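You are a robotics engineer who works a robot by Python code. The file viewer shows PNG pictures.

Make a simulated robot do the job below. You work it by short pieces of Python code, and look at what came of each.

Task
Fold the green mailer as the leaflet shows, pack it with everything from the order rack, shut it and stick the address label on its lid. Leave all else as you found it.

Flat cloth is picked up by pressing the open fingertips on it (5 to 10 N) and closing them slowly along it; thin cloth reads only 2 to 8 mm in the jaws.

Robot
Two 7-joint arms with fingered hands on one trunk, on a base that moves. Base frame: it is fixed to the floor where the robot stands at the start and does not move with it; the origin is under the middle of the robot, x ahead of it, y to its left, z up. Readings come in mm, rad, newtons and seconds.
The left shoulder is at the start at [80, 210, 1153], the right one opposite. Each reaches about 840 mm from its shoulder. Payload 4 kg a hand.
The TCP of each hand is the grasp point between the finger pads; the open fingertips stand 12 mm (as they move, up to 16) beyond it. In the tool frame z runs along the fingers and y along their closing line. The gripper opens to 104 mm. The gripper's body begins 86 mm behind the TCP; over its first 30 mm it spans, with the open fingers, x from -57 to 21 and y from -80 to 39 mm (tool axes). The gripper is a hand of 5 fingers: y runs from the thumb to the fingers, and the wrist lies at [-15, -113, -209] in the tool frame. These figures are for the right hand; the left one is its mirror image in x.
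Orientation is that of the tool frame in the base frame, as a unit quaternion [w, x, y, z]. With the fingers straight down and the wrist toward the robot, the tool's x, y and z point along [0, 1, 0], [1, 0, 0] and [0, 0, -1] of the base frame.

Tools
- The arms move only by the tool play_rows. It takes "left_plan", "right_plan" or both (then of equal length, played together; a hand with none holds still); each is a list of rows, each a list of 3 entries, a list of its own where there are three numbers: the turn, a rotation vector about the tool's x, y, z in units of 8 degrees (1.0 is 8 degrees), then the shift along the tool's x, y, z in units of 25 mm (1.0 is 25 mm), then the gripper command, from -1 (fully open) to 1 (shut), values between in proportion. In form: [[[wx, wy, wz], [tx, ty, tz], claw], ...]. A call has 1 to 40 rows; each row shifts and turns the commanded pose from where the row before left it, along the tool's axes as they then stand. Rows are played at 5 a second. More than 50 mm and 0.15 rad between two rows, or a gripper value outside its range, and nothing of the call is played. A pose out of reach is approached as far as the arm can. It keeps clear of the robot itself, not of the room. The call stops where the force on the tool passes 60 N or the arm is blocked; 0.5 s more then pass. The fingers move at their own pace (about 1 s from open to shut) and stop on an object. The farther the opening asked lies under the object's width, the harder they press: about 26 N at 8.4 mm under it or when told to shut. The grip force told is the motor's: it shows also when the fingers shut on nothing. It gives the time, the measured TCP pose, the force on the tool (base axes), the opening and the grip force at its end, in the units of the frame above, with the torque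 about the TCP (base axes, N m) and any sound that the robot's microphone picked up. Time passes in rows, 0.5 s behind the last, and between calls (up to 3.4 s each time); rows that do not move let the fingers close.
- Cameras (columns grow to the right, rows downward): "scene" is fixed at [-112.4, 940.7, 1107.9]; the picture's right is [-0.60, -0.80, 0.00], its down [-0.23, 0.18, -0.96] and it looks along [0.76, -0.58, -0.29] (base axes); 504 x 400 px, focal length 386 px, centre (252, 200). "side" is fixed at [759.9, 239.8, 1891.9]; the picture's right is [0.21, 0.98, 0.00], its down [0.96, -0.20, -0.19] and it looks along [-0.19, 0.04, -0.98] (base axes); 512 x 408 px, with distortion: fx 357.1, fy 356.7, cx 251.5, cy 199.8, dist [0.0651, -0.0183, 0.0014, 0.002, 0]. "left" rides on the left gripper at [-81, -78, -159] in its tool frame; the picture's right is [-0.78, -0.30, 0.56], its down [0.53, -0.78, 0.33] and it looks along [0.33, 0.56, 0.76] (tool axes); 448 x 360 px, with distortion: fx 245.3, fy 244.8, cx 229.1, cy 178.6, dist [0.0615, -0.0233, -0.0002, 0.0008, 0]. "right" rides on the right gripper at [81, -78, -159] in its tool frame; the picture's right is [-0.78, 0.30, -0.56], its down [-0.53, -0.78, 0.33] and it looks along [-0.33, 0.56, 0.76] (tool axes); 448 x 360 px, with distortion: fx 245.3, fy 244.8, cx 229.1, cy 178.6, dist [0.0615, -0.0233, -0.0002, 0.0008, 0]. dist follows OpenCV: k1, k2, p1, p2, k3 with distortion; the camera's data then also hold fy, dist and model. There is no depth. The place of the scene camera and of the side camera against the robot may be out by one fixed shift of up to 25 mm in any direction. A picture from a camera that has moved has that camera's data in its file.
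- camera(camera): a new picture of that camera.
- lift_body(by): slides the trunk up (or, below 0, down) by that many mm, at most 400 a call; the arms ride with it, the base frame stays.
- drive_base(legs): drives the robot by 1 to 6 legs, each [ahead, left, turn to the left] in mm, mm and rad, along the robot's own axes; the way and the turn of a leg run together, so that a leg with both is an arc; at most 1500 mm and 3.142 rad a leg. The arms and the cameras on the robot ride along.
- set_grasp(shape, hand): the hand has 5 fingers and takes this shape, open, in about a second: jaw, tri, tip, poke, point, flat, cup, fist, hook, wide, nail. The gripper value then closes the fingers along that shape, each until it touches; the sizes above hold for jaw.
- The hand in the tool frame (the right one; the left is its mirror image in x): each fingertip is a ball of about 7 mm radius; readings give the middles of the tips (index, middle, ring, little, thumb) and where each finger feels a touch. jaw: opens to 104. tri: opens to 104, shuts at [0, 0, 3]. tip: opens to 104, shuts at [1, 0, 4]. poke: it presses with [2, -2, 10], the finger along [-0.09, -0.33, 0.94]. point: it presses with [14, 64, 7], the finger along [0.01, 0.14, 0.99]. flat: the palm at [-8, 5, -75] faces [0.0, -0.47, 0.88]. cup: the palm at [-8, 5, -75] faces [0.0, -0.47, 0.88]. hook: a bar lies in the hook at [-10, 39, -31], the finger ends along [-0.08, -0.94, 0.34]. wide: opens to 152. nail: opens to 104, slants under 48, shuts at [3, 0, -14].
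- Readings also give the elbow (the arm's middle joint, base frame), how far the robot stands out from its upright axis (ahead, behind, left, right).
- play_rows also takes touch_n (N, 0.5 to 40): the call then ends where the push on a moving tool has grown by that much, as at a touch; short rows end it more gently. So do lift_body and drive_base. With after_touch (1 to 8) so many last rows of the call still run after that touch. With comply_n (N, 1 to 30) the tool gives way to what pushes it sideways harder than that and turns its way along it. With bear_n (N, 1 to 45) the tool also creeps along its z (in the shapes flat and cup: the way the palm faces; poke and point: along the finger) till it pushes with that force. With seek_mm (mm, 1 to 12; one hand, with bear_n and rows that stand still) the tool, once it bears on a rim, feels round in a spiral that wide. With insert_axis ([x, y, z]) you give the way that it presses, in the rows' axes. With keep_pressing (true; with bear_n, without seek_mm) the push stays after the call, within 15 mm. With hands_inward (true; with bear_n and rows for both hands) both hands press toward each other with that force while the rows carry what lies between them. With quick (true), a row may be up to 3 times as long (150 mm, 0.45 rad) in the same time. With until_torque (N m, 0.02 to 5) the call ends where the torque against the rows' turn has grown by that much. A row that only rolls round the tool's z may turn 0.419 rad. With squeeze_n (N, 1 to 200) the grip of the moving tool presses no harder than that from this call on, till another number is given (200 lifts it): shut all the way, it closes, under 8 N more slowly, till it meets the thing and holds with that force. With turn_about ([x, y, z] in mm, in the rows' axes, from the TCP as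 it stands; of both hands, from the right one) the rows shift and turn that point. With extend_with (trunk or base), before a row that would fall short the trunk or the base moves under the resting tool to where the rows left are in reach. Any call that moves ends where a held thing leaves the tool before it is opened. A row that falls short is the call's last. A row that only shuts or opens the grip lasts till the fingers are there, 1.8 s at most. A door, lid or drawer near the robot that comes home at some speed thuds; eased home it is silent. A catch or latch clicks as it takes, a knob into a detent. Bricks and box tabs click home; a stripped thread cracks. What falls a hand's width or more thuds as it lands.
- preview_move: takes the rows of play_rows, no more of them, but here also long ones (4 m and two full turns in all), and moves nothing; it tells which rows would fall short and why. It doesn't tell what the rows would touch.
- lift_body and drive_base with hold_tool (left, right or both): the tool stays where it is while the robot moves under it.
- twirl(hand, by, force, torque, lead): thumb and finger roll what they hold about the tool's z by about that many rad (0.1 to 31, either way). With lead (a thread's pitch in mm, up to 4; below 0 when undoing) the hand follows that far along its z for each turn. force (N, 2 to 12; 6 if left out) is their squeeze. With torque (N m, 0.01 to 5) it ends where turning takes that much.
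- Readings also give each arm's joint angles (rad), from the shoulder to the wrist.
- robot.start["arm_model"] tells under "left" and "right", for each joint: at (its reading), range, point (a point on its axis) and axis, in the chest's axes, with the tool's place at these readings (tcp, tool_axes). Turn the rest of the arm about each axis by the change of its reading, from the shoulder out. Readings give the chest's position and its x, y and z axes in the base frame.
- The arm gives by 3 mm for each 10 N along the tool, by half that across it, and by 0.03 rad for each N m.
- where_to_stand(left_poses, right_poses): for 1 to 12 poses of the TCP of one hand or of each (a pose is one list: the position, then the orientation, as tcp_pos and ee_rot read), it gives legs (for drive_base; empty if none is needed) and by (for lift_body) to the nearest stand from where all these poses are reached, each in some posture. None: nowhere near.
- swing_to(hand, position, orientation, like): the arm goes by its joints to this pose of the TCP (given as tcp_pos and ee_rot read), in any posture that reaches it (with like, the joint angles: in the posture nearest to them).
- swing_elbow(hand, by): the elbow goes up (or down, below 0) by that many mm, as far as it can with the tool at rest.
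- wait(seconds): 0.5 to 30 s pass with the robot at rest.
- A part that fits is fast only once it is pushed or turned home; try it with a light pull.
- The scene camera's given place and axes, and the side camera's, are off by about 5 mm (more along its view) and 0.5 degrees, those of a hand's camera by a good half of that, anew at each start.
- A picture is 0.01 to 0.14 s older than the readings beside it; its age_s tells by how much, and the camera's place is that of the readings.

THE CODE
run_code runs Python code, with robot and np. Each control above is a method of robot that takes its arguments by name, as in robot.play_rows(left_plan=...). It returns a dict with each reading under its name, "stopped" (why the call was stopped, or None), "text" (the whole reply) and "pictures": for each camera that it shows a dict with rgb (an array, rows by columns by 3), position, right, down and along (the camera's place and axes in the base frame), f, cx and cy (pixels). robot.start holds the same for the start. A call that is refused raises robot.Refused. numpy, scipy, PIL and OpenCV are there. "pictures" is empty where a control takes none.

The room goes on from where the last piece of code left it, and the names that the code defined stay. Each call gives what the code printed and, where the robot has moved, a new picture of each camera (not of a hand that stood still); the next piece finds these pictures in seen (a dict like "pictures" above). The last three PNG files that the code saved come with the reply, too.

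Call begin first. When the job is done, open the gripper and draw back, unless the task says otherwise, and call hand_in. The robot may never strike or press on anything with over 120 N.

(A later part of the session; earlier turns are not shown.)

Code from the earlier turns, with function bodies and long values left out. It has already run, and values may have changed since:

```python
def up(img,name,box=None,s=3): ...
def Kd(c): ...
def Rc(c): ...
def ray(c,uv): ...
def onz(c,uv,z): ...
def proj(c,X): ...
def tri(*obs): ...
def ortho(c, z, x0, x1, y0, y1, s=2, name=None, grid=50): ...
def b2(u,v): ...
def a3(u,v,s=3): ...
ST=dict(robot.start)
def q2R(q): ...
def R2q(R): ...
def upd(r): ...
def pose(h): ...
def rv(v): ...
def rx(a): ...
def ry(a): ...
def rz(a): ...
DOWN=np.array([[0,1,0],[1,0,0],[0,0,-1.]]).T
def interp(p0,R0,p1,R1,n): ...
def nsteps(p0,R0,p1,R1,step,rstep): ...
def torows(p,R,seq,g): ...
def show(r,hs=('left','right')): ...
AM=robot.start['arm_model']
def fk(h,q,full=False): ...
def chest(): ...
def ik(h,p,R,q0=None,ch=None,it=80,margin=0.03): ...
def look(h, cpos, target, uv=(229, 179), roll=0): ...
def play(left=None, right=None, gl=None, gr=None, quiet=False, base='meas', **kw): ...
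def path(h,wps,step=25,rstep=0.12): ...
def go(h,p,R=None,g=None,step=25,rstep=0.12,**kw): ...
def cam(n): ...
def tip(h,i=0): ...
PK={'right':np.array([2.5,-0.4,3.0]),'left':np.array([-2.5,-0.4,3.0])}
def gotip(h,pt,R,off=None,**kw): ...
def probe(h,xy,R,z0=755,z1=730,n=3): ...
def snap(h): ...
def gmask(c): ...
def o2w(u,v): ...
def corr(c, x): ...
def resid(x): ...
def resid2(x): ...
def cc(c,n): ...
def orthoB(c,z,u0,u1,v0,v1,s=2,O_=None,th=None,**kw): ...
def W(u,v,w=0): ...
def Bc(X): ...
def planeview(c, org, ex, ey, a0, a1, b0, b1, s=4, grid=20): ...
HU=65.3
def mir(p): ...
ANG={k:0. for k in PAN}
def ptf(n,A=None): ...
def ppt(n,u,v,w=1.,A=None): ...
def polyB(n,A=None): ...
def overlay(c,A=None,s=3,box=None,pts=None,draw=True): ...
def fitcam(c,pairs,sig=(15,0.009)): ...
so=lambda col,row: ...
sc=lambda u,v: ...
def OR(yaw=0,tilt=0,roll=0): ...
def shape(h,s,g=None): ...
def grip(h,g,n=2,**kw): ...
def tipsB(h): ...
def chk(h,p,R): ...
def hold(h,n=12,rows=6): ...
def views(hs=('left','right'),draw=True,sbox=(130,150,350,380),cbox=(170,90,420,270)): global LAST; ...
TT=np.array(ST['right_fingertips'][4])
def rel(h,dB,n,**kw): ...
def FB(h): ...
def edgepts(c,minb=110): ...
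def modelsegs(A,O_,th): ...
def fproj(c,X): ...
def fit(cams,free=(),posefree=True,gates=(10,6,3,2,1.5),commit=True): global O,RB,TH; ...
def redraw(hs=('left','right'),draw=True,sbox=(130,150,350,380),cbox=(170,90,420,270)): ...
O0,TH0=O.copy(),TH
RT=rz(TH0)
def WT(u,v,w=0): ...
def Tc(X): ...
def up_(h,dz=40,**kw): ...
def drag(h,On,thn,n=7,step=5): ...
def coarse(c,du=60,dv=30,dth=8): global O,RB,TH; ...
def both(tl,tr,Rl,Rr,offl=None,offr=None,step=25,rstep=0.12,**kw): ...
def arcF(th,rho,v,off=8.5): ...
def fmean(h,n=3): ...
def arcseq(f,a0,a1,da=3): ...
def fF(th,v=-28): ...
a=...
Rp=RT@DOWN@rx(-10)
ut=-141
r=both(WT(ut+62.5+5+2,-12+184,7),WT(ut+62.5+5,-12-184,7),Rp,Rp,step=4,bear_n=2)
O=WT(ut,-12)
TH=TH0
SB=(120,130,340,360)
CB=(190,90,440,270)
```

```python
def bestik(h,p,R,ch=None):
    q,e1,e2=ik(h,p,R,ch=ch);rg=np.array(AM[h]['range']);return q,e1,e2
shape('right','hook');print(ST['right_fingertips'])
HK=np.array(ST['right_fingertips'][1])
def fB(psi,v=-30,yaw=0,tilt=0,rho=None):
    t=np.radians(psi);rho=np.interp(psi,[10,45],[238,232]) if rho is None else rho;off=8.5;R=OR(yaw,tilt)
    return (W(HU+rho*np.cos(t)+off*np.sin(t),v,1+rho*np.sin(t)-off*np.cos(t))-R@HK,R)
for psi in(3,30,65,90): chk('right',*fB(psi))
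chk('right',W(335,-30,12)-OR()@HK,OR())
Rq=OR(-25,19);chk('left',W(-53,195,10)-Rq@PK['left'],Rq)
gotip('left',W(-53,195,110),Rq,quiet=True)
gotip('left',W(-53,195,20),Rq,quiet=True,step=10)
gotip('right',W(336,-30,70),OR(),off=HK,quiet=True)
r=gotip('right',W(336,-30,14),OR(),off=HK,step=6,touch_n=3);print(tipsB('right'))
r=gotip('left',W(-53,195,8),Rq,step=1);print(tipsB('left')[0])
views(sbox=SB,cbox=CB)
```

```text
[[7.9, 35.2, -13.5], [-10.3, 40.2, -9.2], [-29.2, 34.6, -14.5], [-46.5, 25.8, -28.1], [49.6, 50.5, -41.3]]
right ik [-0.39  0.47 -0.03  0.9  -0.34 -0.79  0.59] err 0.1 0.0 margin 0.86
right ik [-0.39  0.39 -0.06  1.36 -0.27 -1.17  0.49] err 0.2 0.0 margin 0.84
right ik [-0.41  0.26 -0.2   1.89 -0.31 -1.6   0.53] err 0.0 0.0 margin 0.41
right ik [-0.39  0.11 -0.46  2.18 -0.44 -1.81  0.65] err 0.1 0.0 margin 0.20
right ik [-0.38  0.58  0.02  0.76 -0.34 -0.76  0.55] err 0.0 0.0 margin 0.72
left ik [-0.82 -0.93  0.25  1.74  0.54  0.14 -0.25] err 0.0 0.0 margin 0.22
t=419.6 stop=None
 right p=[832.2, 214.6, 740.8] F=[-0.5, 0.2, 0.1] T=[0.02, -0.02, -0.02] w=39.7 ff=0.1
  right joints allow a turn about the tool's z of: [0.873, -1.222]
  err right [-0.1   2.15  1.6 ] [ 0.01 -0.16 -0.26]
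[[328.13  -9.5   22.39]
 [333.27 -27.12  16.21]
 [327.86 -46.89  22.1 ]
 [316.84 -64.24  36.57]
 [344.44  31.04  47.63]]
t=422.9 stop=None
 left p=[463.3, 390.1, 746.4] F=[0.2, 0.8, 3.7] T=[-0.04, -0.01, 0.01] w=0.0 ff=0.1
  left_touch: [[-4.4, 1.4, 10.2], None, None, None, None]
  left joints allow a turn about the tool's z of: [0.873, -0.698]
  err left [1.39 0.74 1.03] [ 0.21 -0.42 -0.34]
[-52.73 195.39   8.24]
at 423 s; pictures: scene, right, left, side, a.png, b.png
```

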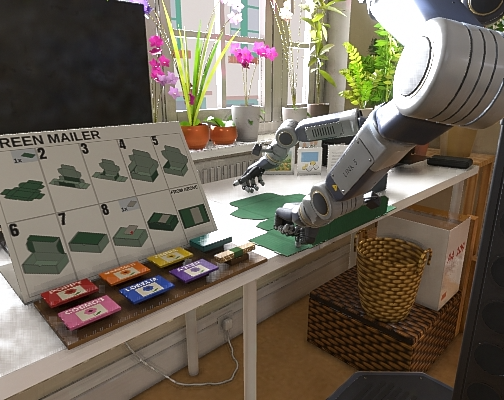

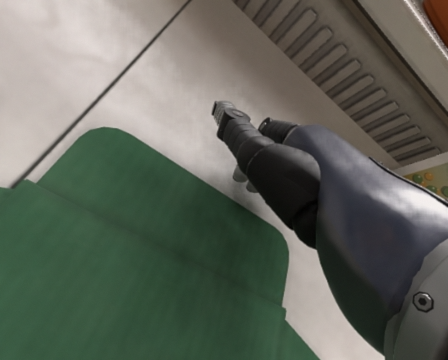

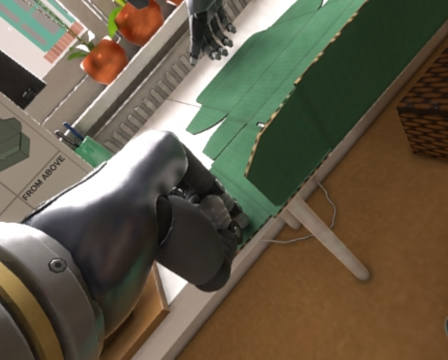

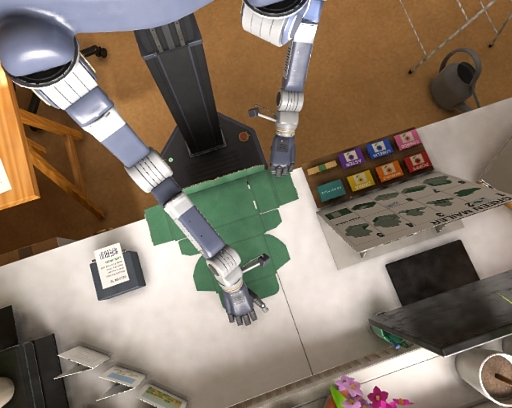

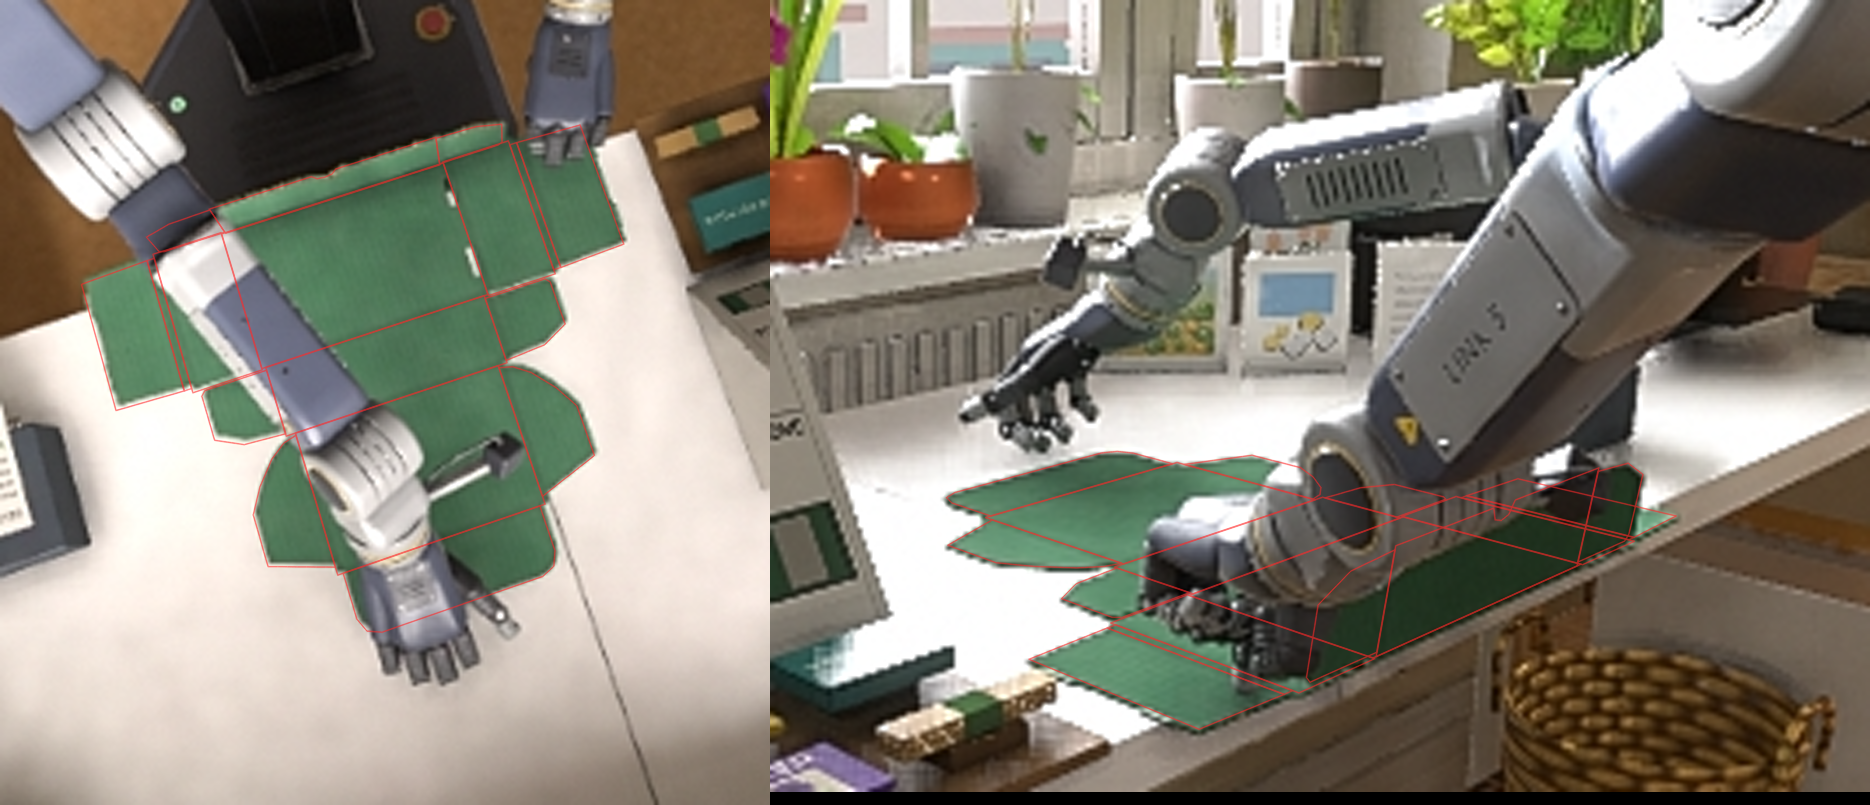

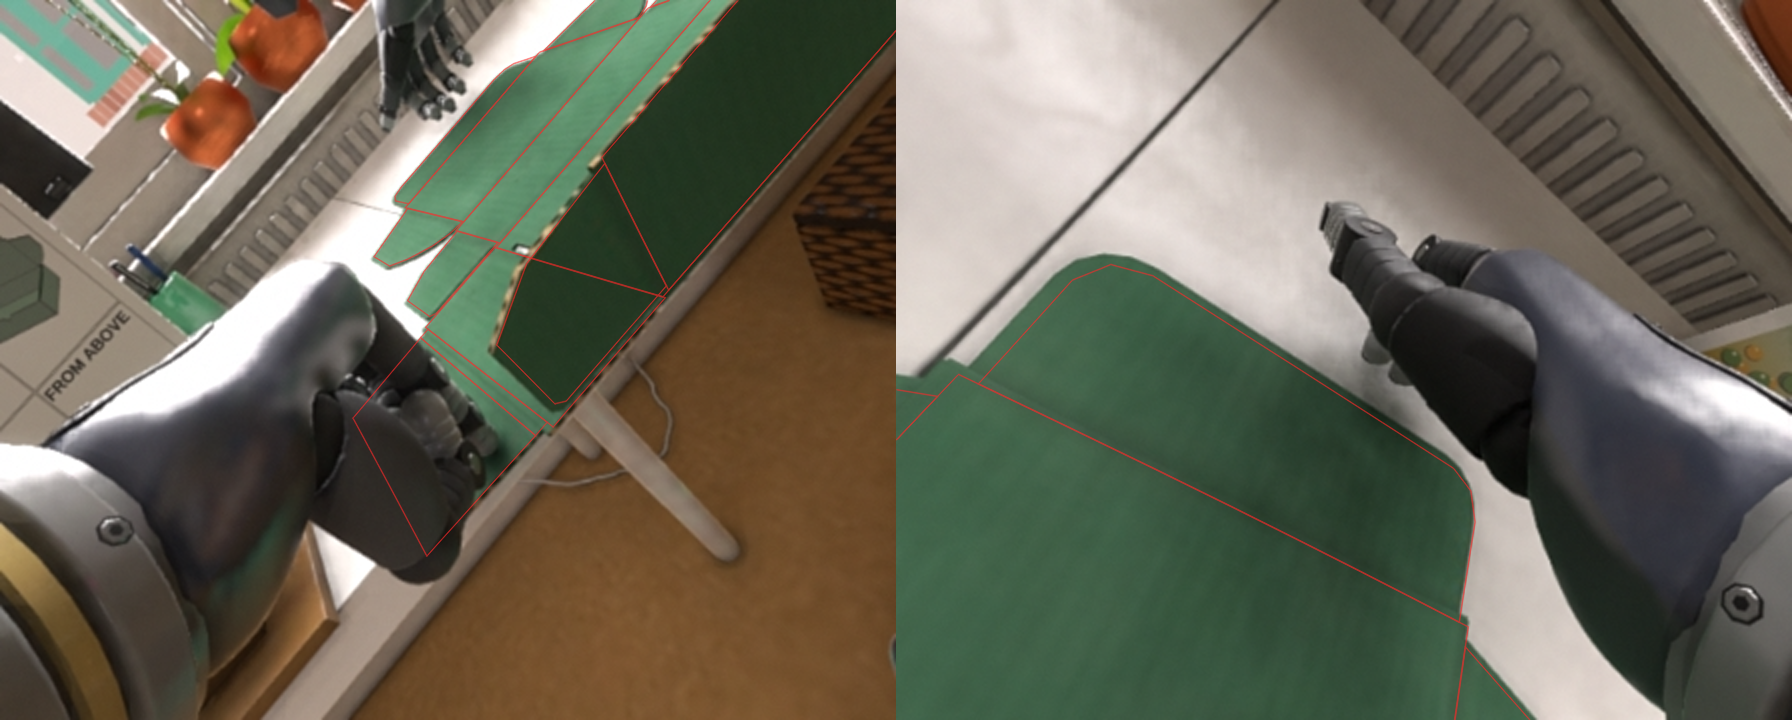

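```python
r=rel('left',[0,0,-3],4);print(tipsB('left')[0],FB('left'))
r=rel('right',[0,0,-4],3,touch_n=2.5);print(tipsB('right')[:3],r['stopped'])
views(sbox=SB,cbox=CB)
```

```text
[-51.6  195.95   9.69] [-2.35  0.57 10.3 ]
[[326.04  -9.48  19.26]
 [331.17 -27.1   13.04]
 [325.78 -46.88  18.91]] None
at 425 s; pictures: scene, right, side, a.png, b.png
```

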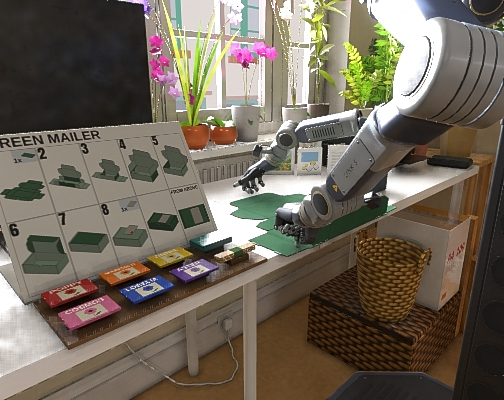

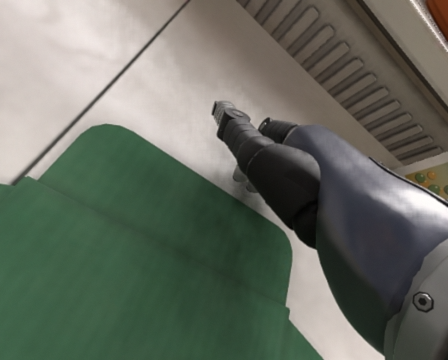

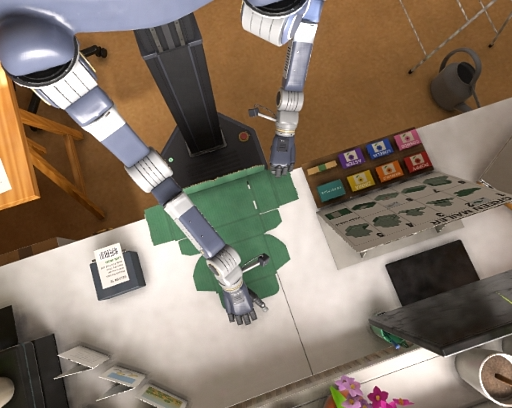

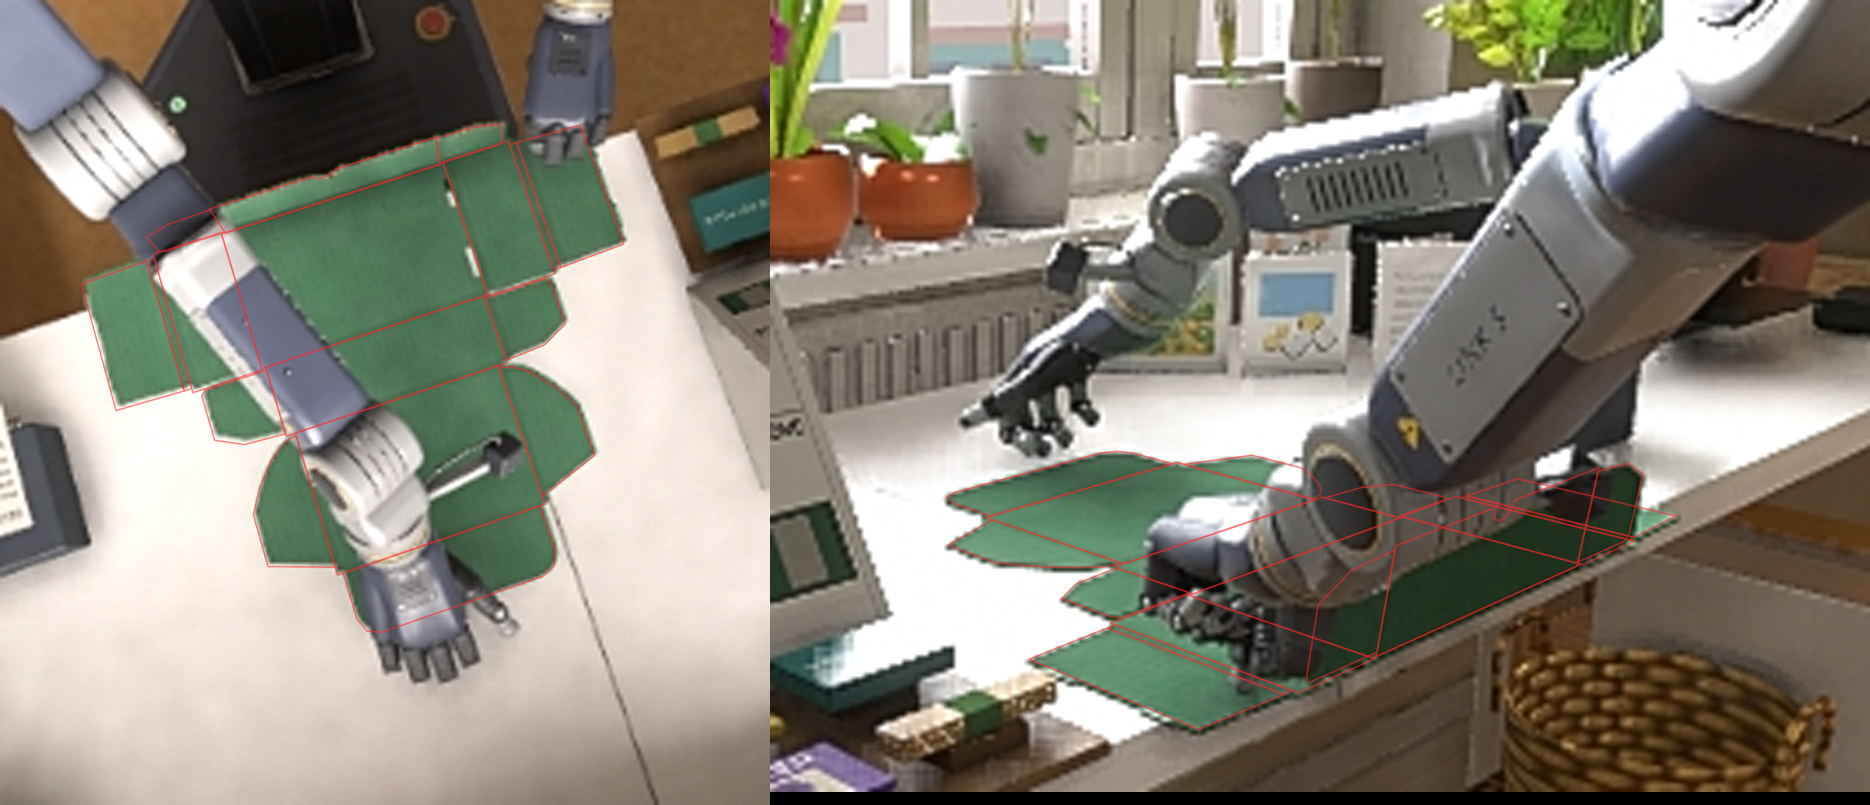

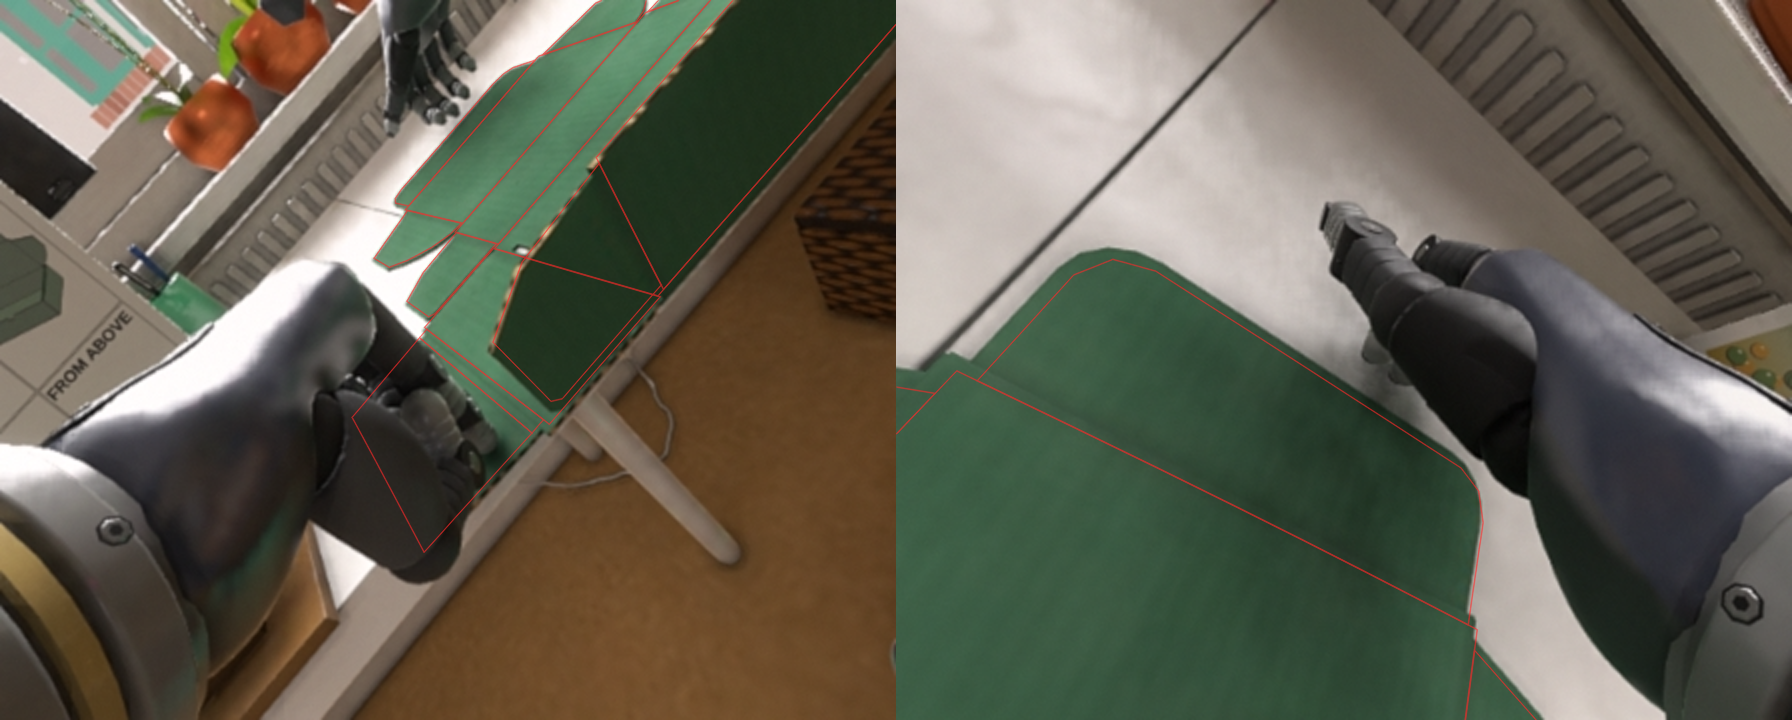

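```python
print(fmean('left'),ST['left_touch'],ST['left_torque'])
up_('left',25)
gotip('left',WT(-215,205,30),Rq,quiet=True,step=10)
gotip('left',WT(-215,205,-14),Rq,quiet=True,step=4,touch_n=3);print(Tc(tip('left')),ST['stopped'])
r=gotip('left',WT(-170,205,-14),Rq,quiet=True,step=1.5,touch_n=2);print(Tc(tip('left')),r['stopped'],r.get('left_touch'),FB('left'))
views(sbox=SB,cbox=CB)
```

```text
[-3.72  1.88 11.5 ] [[-4.9, 4.5, 11.2], None, None, None, None] [-0.07, 0.0, 0.01]
[-212.83  205.62  -12.74] None
[-183.56  205.07  -15.48] stopped in row 25 (left hand): the force on the tool changed by as much as was asked; the commanded pose now lies on the row's line, as far along as the tool got [[2.7, 5.4, 2.2], None, None, None, None] [-0.94  0.61  0.3 ]
at 437 s; pictures: scene, left, side, a.png, b.png
```

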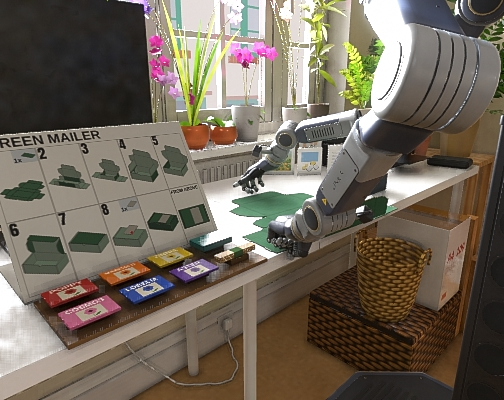

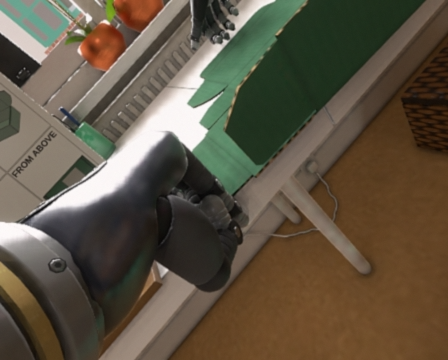

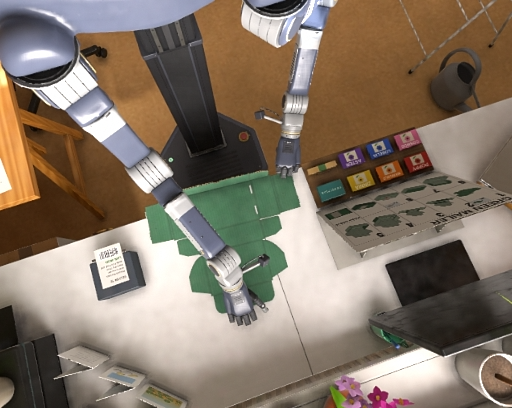

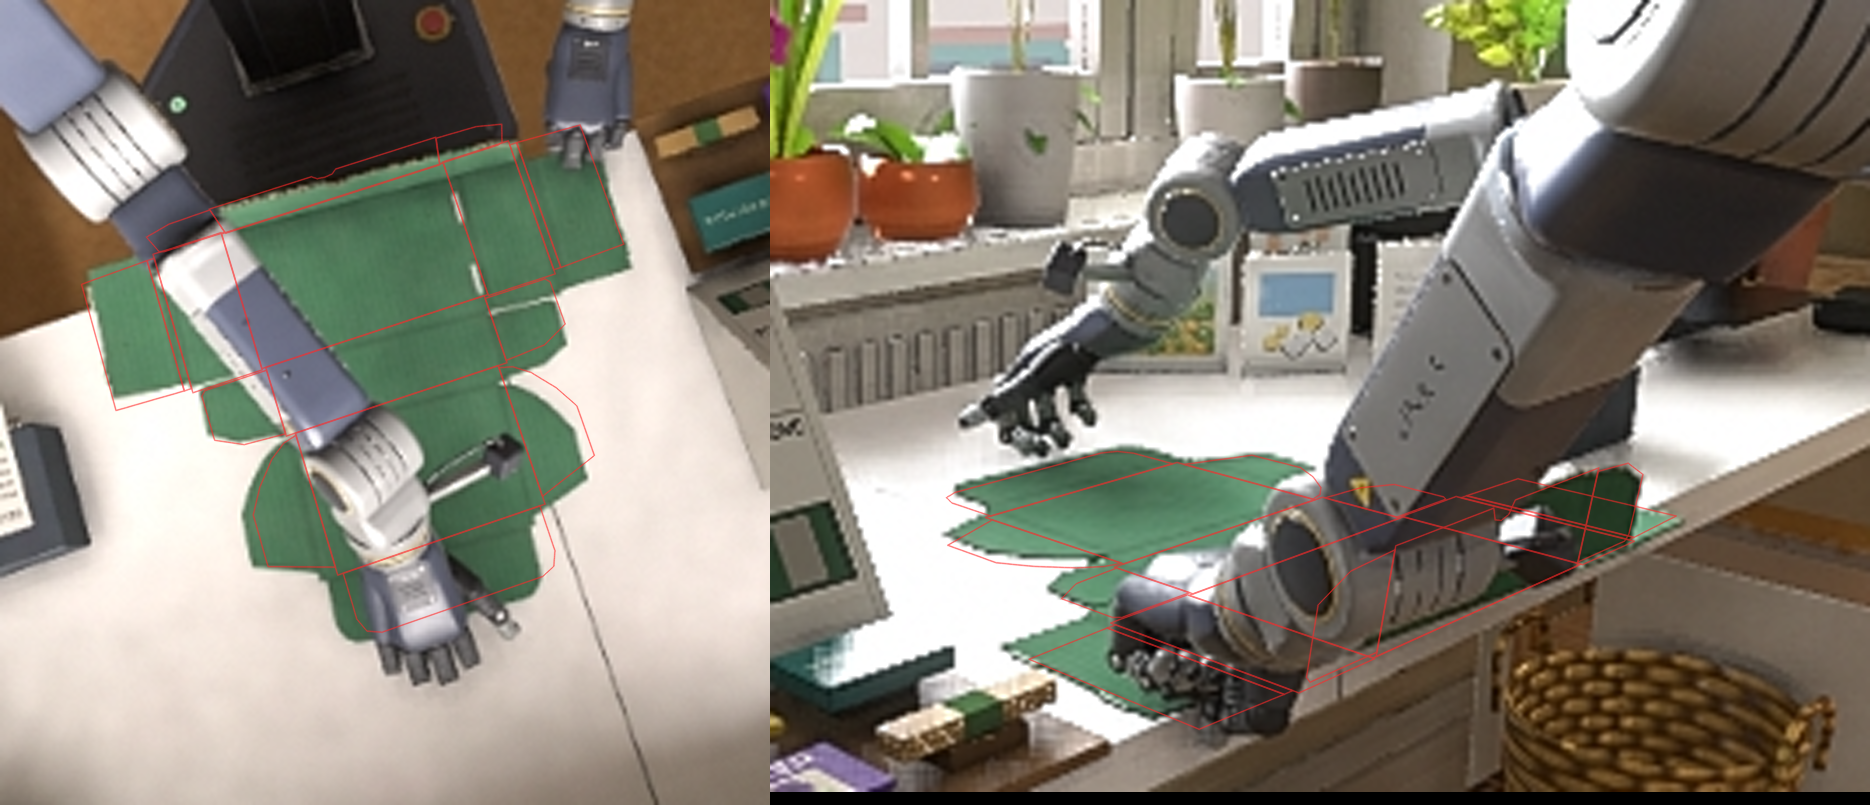

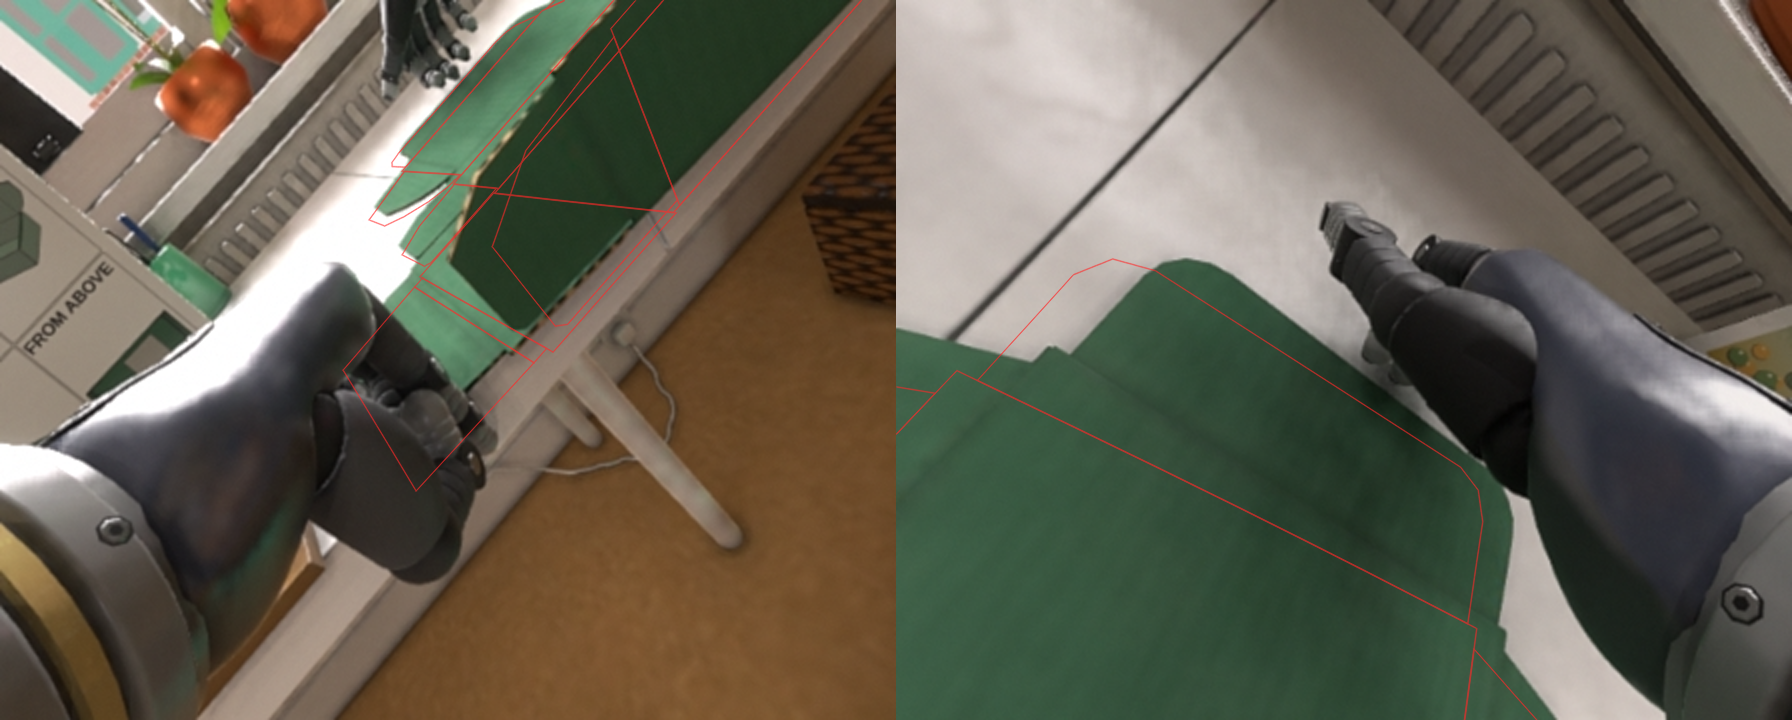

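```python
coarse(LAST['side'],24,20,7);fit(list(LAST.values()),('front',));print(Tc(O))
gotip('left',WT(-205,205,-14),Rq,quiet=True);gotip('left',WT(-205,205,110),Rq,quiet=True)
up_('right',100);shape('right','poke',1)
both(W(78,184,120),W(78,-184,120),Rp,Rp,quiet=True)
for h,s in(('left',1),('right',-1)):
    gotip(h,W(78,s*184,18),Rp,quiet=True);gotip(h,W(78,s*184,0),Rp,step=2,touch_n=2,quiet=True);print(tipsB(h)[0],Tc(tip(h)),ST[h+'_force'])
ut=-152;vt=Tc(O)[1]
r=both(WT(ut+62.5+2,vt+184,7),WT(ut+62.5+2,vt-184,7),Rp,Rp,step=4,bear_n=2,quiet=True)
print(Tc(tip('left')),Tc(tip('right')))
both(tip('left')+RT@[8,0,100],tip('right')+RT@[8,0,70],Rp,Rp,quiet=True)
O=WT(ut,vt);TH=TH0;RB=rz(TH)
views(draw=False);coarse(LAST['side'],16,12,4);fit(list(LAST.values()),('front',));redraw(sbox=SB,cbox=CB);print(Tc(O))
```

```text
fit [548.14 203.68   2.82] {'front': 79.0} rms 0.70 [558, 449, 576, 451]
[-122.56   -7.24    0.  ]
[ 31.86 189.37 114.1 ] [-76.98 179.31 114.1 ] [0.5, 0.4, -0.9]
[  70.07 -182.26    8.92] [ -65.96 -194.12    8.92] [0.0, 0.3, 0.5]
[-81.88 178.5   36.67] [ -87.92 -191.05    9.88]
fit [539.12 203.09   0.28] {'front': 84.5} rms 0.67 [520, 600, 429, 554]
[-131.58   -6.72    0.  ]
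at 471 s; hardest press of base, trunk or arm so far: 67 N; pictures: scene, right, left, side, a.png, b.png
```

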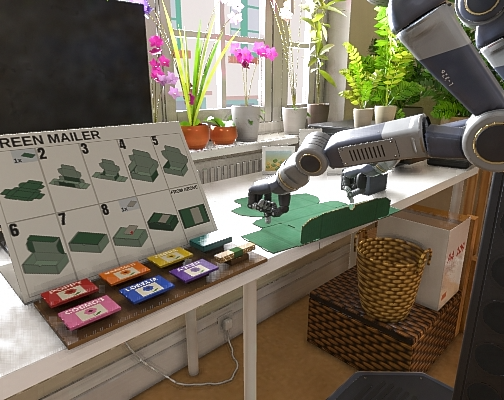

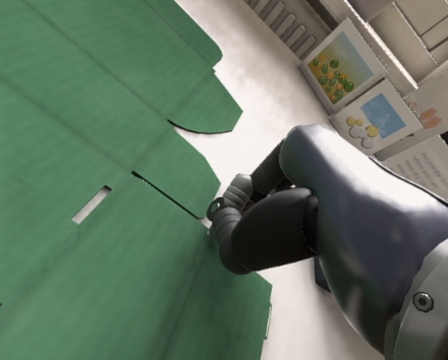

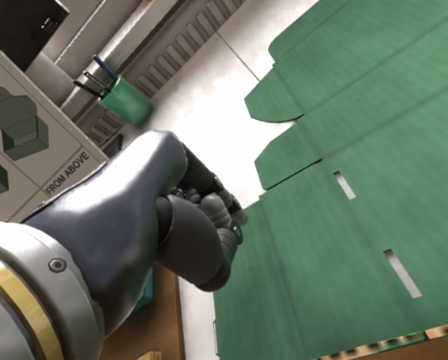

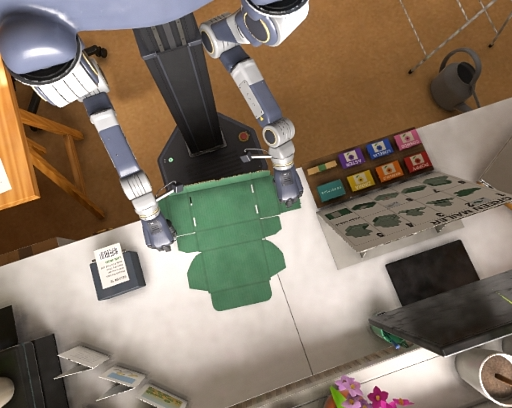

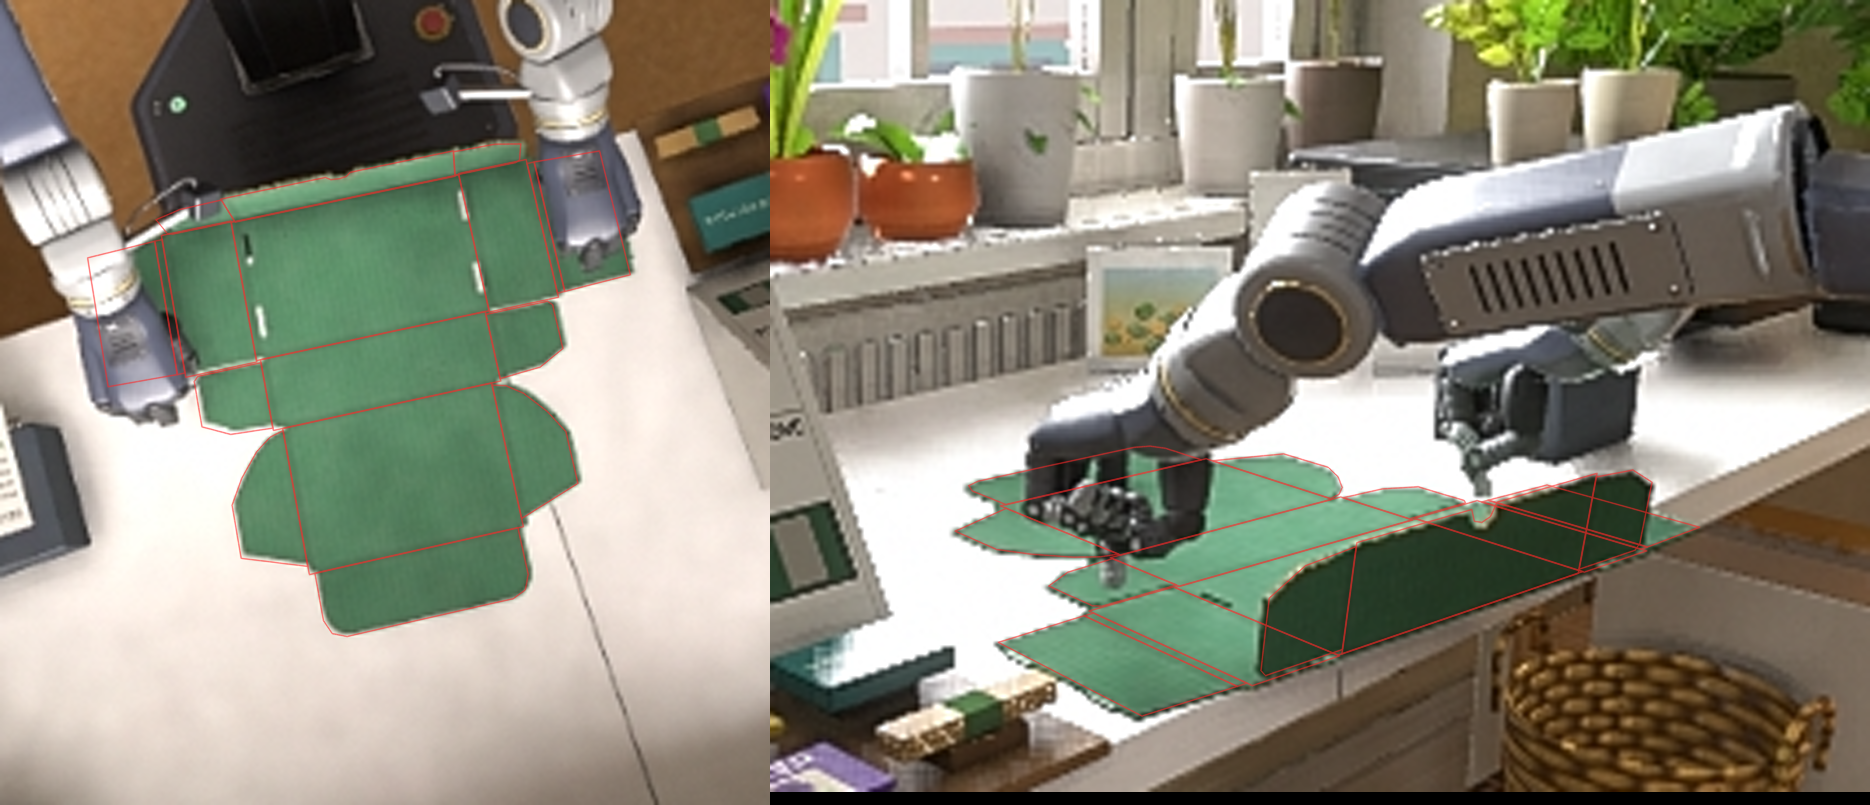

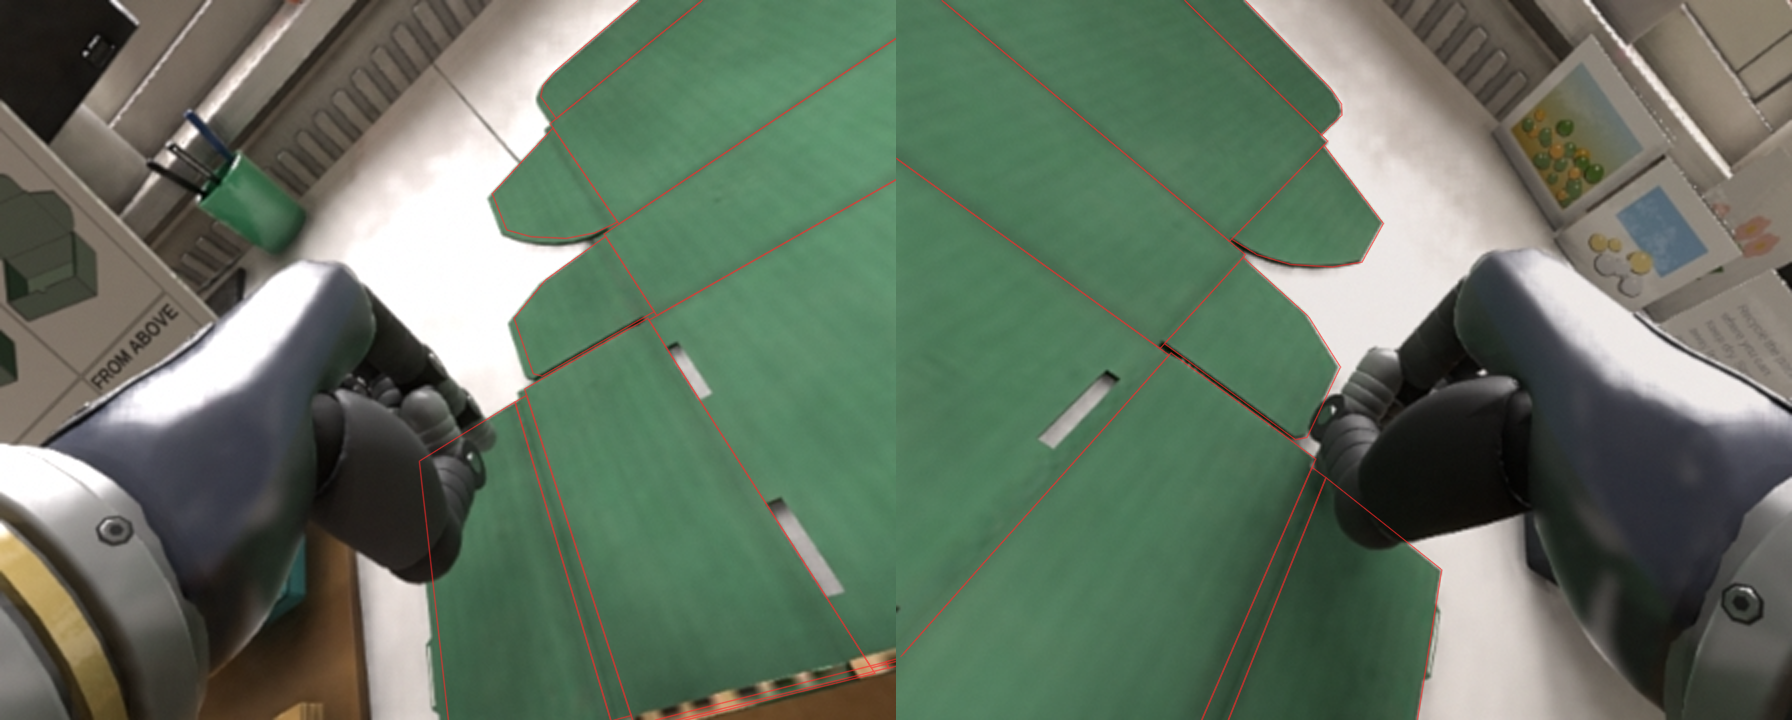

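```python
print(r['text'])
print(Tc(ST['left_elbow']),Tc(ST['right_elbow']),Tc(ST['chest position']))
```

```text
t: 470.3
left_tcp_pos: [564.2, 394.5, 773.8]
left_ee_rot: [0.071, 0.682, 0.724, 0.073]
left_force: [-0.1, -0.6, 0.3]
left_torque: [0.01, 0.0, -0.04]
left_width: 0.0
left_finger_force: 0.0
left_shape: poke
left_fingertips: [[-1.6, 1.0, 3.0], [8.5, -2.7, -46.6], [25.9, -7.2, -54.4], [37.1, -9.2, -60.6], [-6.4, -3.1, -41.5]]
left_joint angles: [0.503, -0.559, -0.276, 1.852, -2.85, 0.527, 2.559]
left_elbow: [134.3, 294.0, 1013.4]
right_tcp_pos: [615.0, 23.3, 745.5]
right_ee_rot: [0.059, 0.659, 0.747, 0.064]
right_force: [-0.3, -0.6, 0.2]
right_torque: [-0.02, 0.0, -0.02]
right_width: 0.1
right_finger_force: 0.0
right_shape: poke
right_fingertips: [[3.4, -9.8, -0.5], [-9.0, -4.1, -47.4], [-24.7, -6.6, -55.1], [-36.6, -9.5, -62.1], [16.3, 7.5, -37.8]]
right_joint angles: [-0.236, -0.473, 0.131, 1.737, -0.098, -0.456, 0.211]
right_elbow: [185.5, -76.6, 1000.4]
left joints allow a turn about the tool's z of: [2.618, 0.0]
right joints allow a turn about the tool's z of: [0.524, -0.873]
the left forearm leant on something, up to 61 N
trunk travel left (down, up): [-632.0, 208.0]
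robot x, y, heading: [228.6, 174.5, 0.123]
stands out: [405.0, 270.0, 302.0, 291.0]
chest position: [225.1, 177.9, 1257.7]
chest axes: [[0.9927, 0.1205, 0.0007], [-0.1205, 0.9927, -0.0038], [-0.0011, 0.0037, 1.0]]
hardest press of base, trunk or arm so far: 60 N
stops so far: 1
stopped in row 19 (left hand): the arm was blocked (forearm on the robot's body); the commanded pose is now the measured one
[-522.3   132.84  279.  ] [-516.65 -241.23  266.  ] [-446.27    7.04  523.9 ]
at 471 s; hardest press of base, trunk or arm so far: 67 N; pictures: none, as the robot has not moved
```

```python
r=upd(robot.wait(seconds=0.5));print(r['text'])
```

```text
t: 471.6
left_tcp_pos: [564.4, 391.4, 774.7]
left_ee_rot: [0.072, 0.686, 0.72, 0.073]
left_force: [-0.6, 1.0, -0.6]
left_mean force: [-0.17, -0.16, 0.81]
left_torque: [0.0, -0.02, 0.03]
left_width: 0.0
left_finger_force: 0.1
left_shape: poke
left_fingertips: [[-1.6, 1.0, 3.0], [8.5, -2.7, -46.6], [25.9, -7.2, -54.4], [37.1, -9.2, -60.6], [-6.4, -3.1, -41.5]]
left_joint angles: [0.503, -0.56, -0.284, 1.855, -2.852, 0.531, 2.553]
left_elbow: [134.3, 293.7, 1012.3]
right_tcp_pos: [614.6, 24.8, 744.2]
right_ee_rot: [0.059, 0.659, 0.747, 0.064]
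right_force: [0.4, -1.1, -0.8]
right_mean force: [-0.39, -0.15, 0.31]
right_torque: [0.01, 0.03, -0.02]
right_width: 0.1
right_finger_force: 0.1
right_shape: poke
right_fingertips: [[5.2, -13.1, -3.9], [-9.0, -4.1, -47.4], [-24.7, -6.6, -55.1], [-36.6, -9.5, -62.1], [16.3, 7.5, -37.8]]
right_joint angles: [-0.237, -0.473, 0.133, 1.74, -0.098, -0.459, 0.211]
right_elbow: [186.7, -77.0, 997.9]
the left forearm leant on something, up to 59 N
trunk travel left (down, up): [-633.0, 207.0]
robot x, y, heading: [228.7, 174.5, 0.123]
stands out: [405.0, 270.0, 303.0, 291.0]
chest position: [224.7, 179.4, 1257.5]
chest axes: [[0.9927, 0.1205, 0.0], [-0.1205, 0.9927, -0.0043], [-0.0005, 0.0043, 1.0]]
hardest press of base, trunk or arm so far: 67 N
stops so far: 2
at 472 s; hardest press of base, trunk or arm so far: 67 N; pictures: scene, side
```

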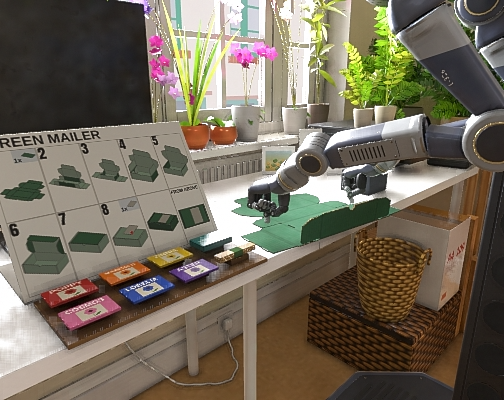

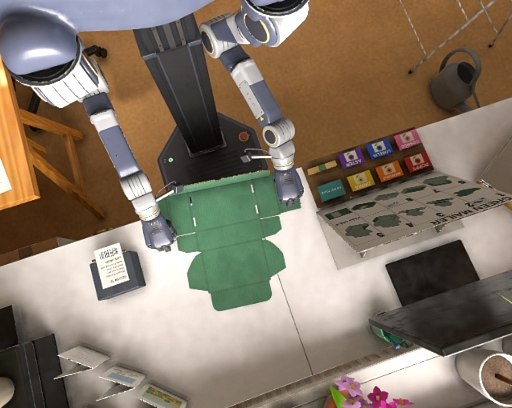

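```python
def fkw(h,q):
    c,C=chest();p,R,ax,pt=fk(h,np.array(q,float),True);return c+C@p,C@R,c+pt@C.T
q=np.array(ST['left_joint angles']);q2=q+[-0.18,0.2,0.1,0,0.12,0,-0.05]
for a in(0,.5,1):
    p,R,pt=fkw('left',q+(q2-q)*a);print(Tc(p),Tc(pt[3]),Tc(pt[5]))
p,R,pt=fkw('left',q2)
try:
    r=upd(robot.swing_to(hand='left',position=p.tolist(),orientation=R2q(R),like=q2.tolist()));print(r['text'])
except robot.Refused as e: print('refused',e)
```

```text
[-84.96 177.34  40.99] [-524.91  137.1   278.53] [-237.35  204.29  222.43]
[-47.15 187.33  65.88] [-508.09  160.55  262.28] [-214.31  217.22  233.31]
[ -8.6  189.29  97.13] [-487.05  180.74  248.59] [-189.78  225.33  247.93]
refused it found no way there; nothing moved
at 472 s; hardest press of base, trunk or arm so far: 67 N; pictures: scene, side
```

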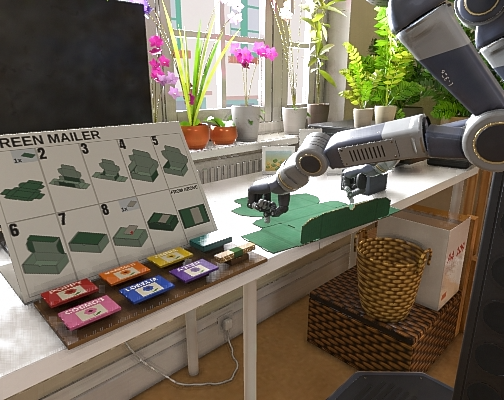

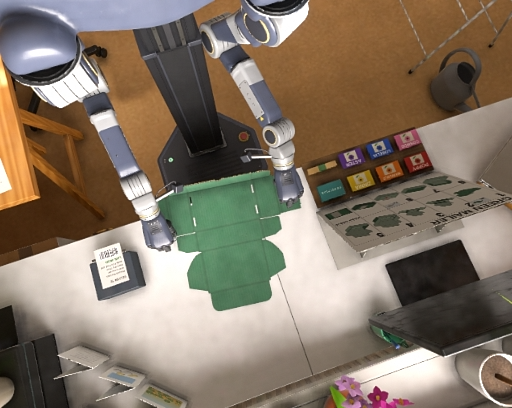

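```python
p0,R0=pose('left');pa,Ra,_=fkw('left',q)
q2=q+[-0.18,0.2,0.1,0,0.25,0,-0.1]
seq=[]
for a in np.linspace(0,1,10)[1:]:
    p,R,pt=fkw('left',q+(q2-q)*a);seq.append((p+p0-pa,R@Ra.T@R0))
print([Tc(s[0]) for s in seq[::4]])
print(robot.preview_move(left_plan=torows(p0,R0,seq,[1]*9))['text'][-600:])
def odd(r):
    return [l for l in r['text'].split('\n') if not any(l.startswith(k+':') for k in robot.start.keys()) and 'allow a turn' not in l and 'mean force' not in l and not l.startswith('hardest') and not l.startswith('stops so')]
r=play(left=seq[:3],quiet=True);print(odd(r),Tc(ST['left_elbow']),ST['left_joint angles'])
```

```text
[array([-74.72, 178.28,  46.05]), array([-39.09, 179.08,  72.64]), array([ -4.11, 173.65, 104.88])]
every row is in reach
left fingertips at the last pose, as now bent (base frame): [[648.0, 395.0, 837.0], [624.0, 408.0, 881.0], [618.0, 424.0, 887.0], [614.0, 437.0, 891.0], [626.0, 393.0, 876.0]]
['the left forearm leant on something, up to 51 N', "stopped in row 2 (left hand): the arm was blocked (forearm on the robot's body); the commanded pose is now the measured one"] [-521.44  133.34  274.5 ] [0.504, -0.55, -0.286, 1.861, -2.84, 0.543, 2.545]
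at 472 s; hardest press of base, trunk or arm so far: 67 N; pictures: scene, left, side
```

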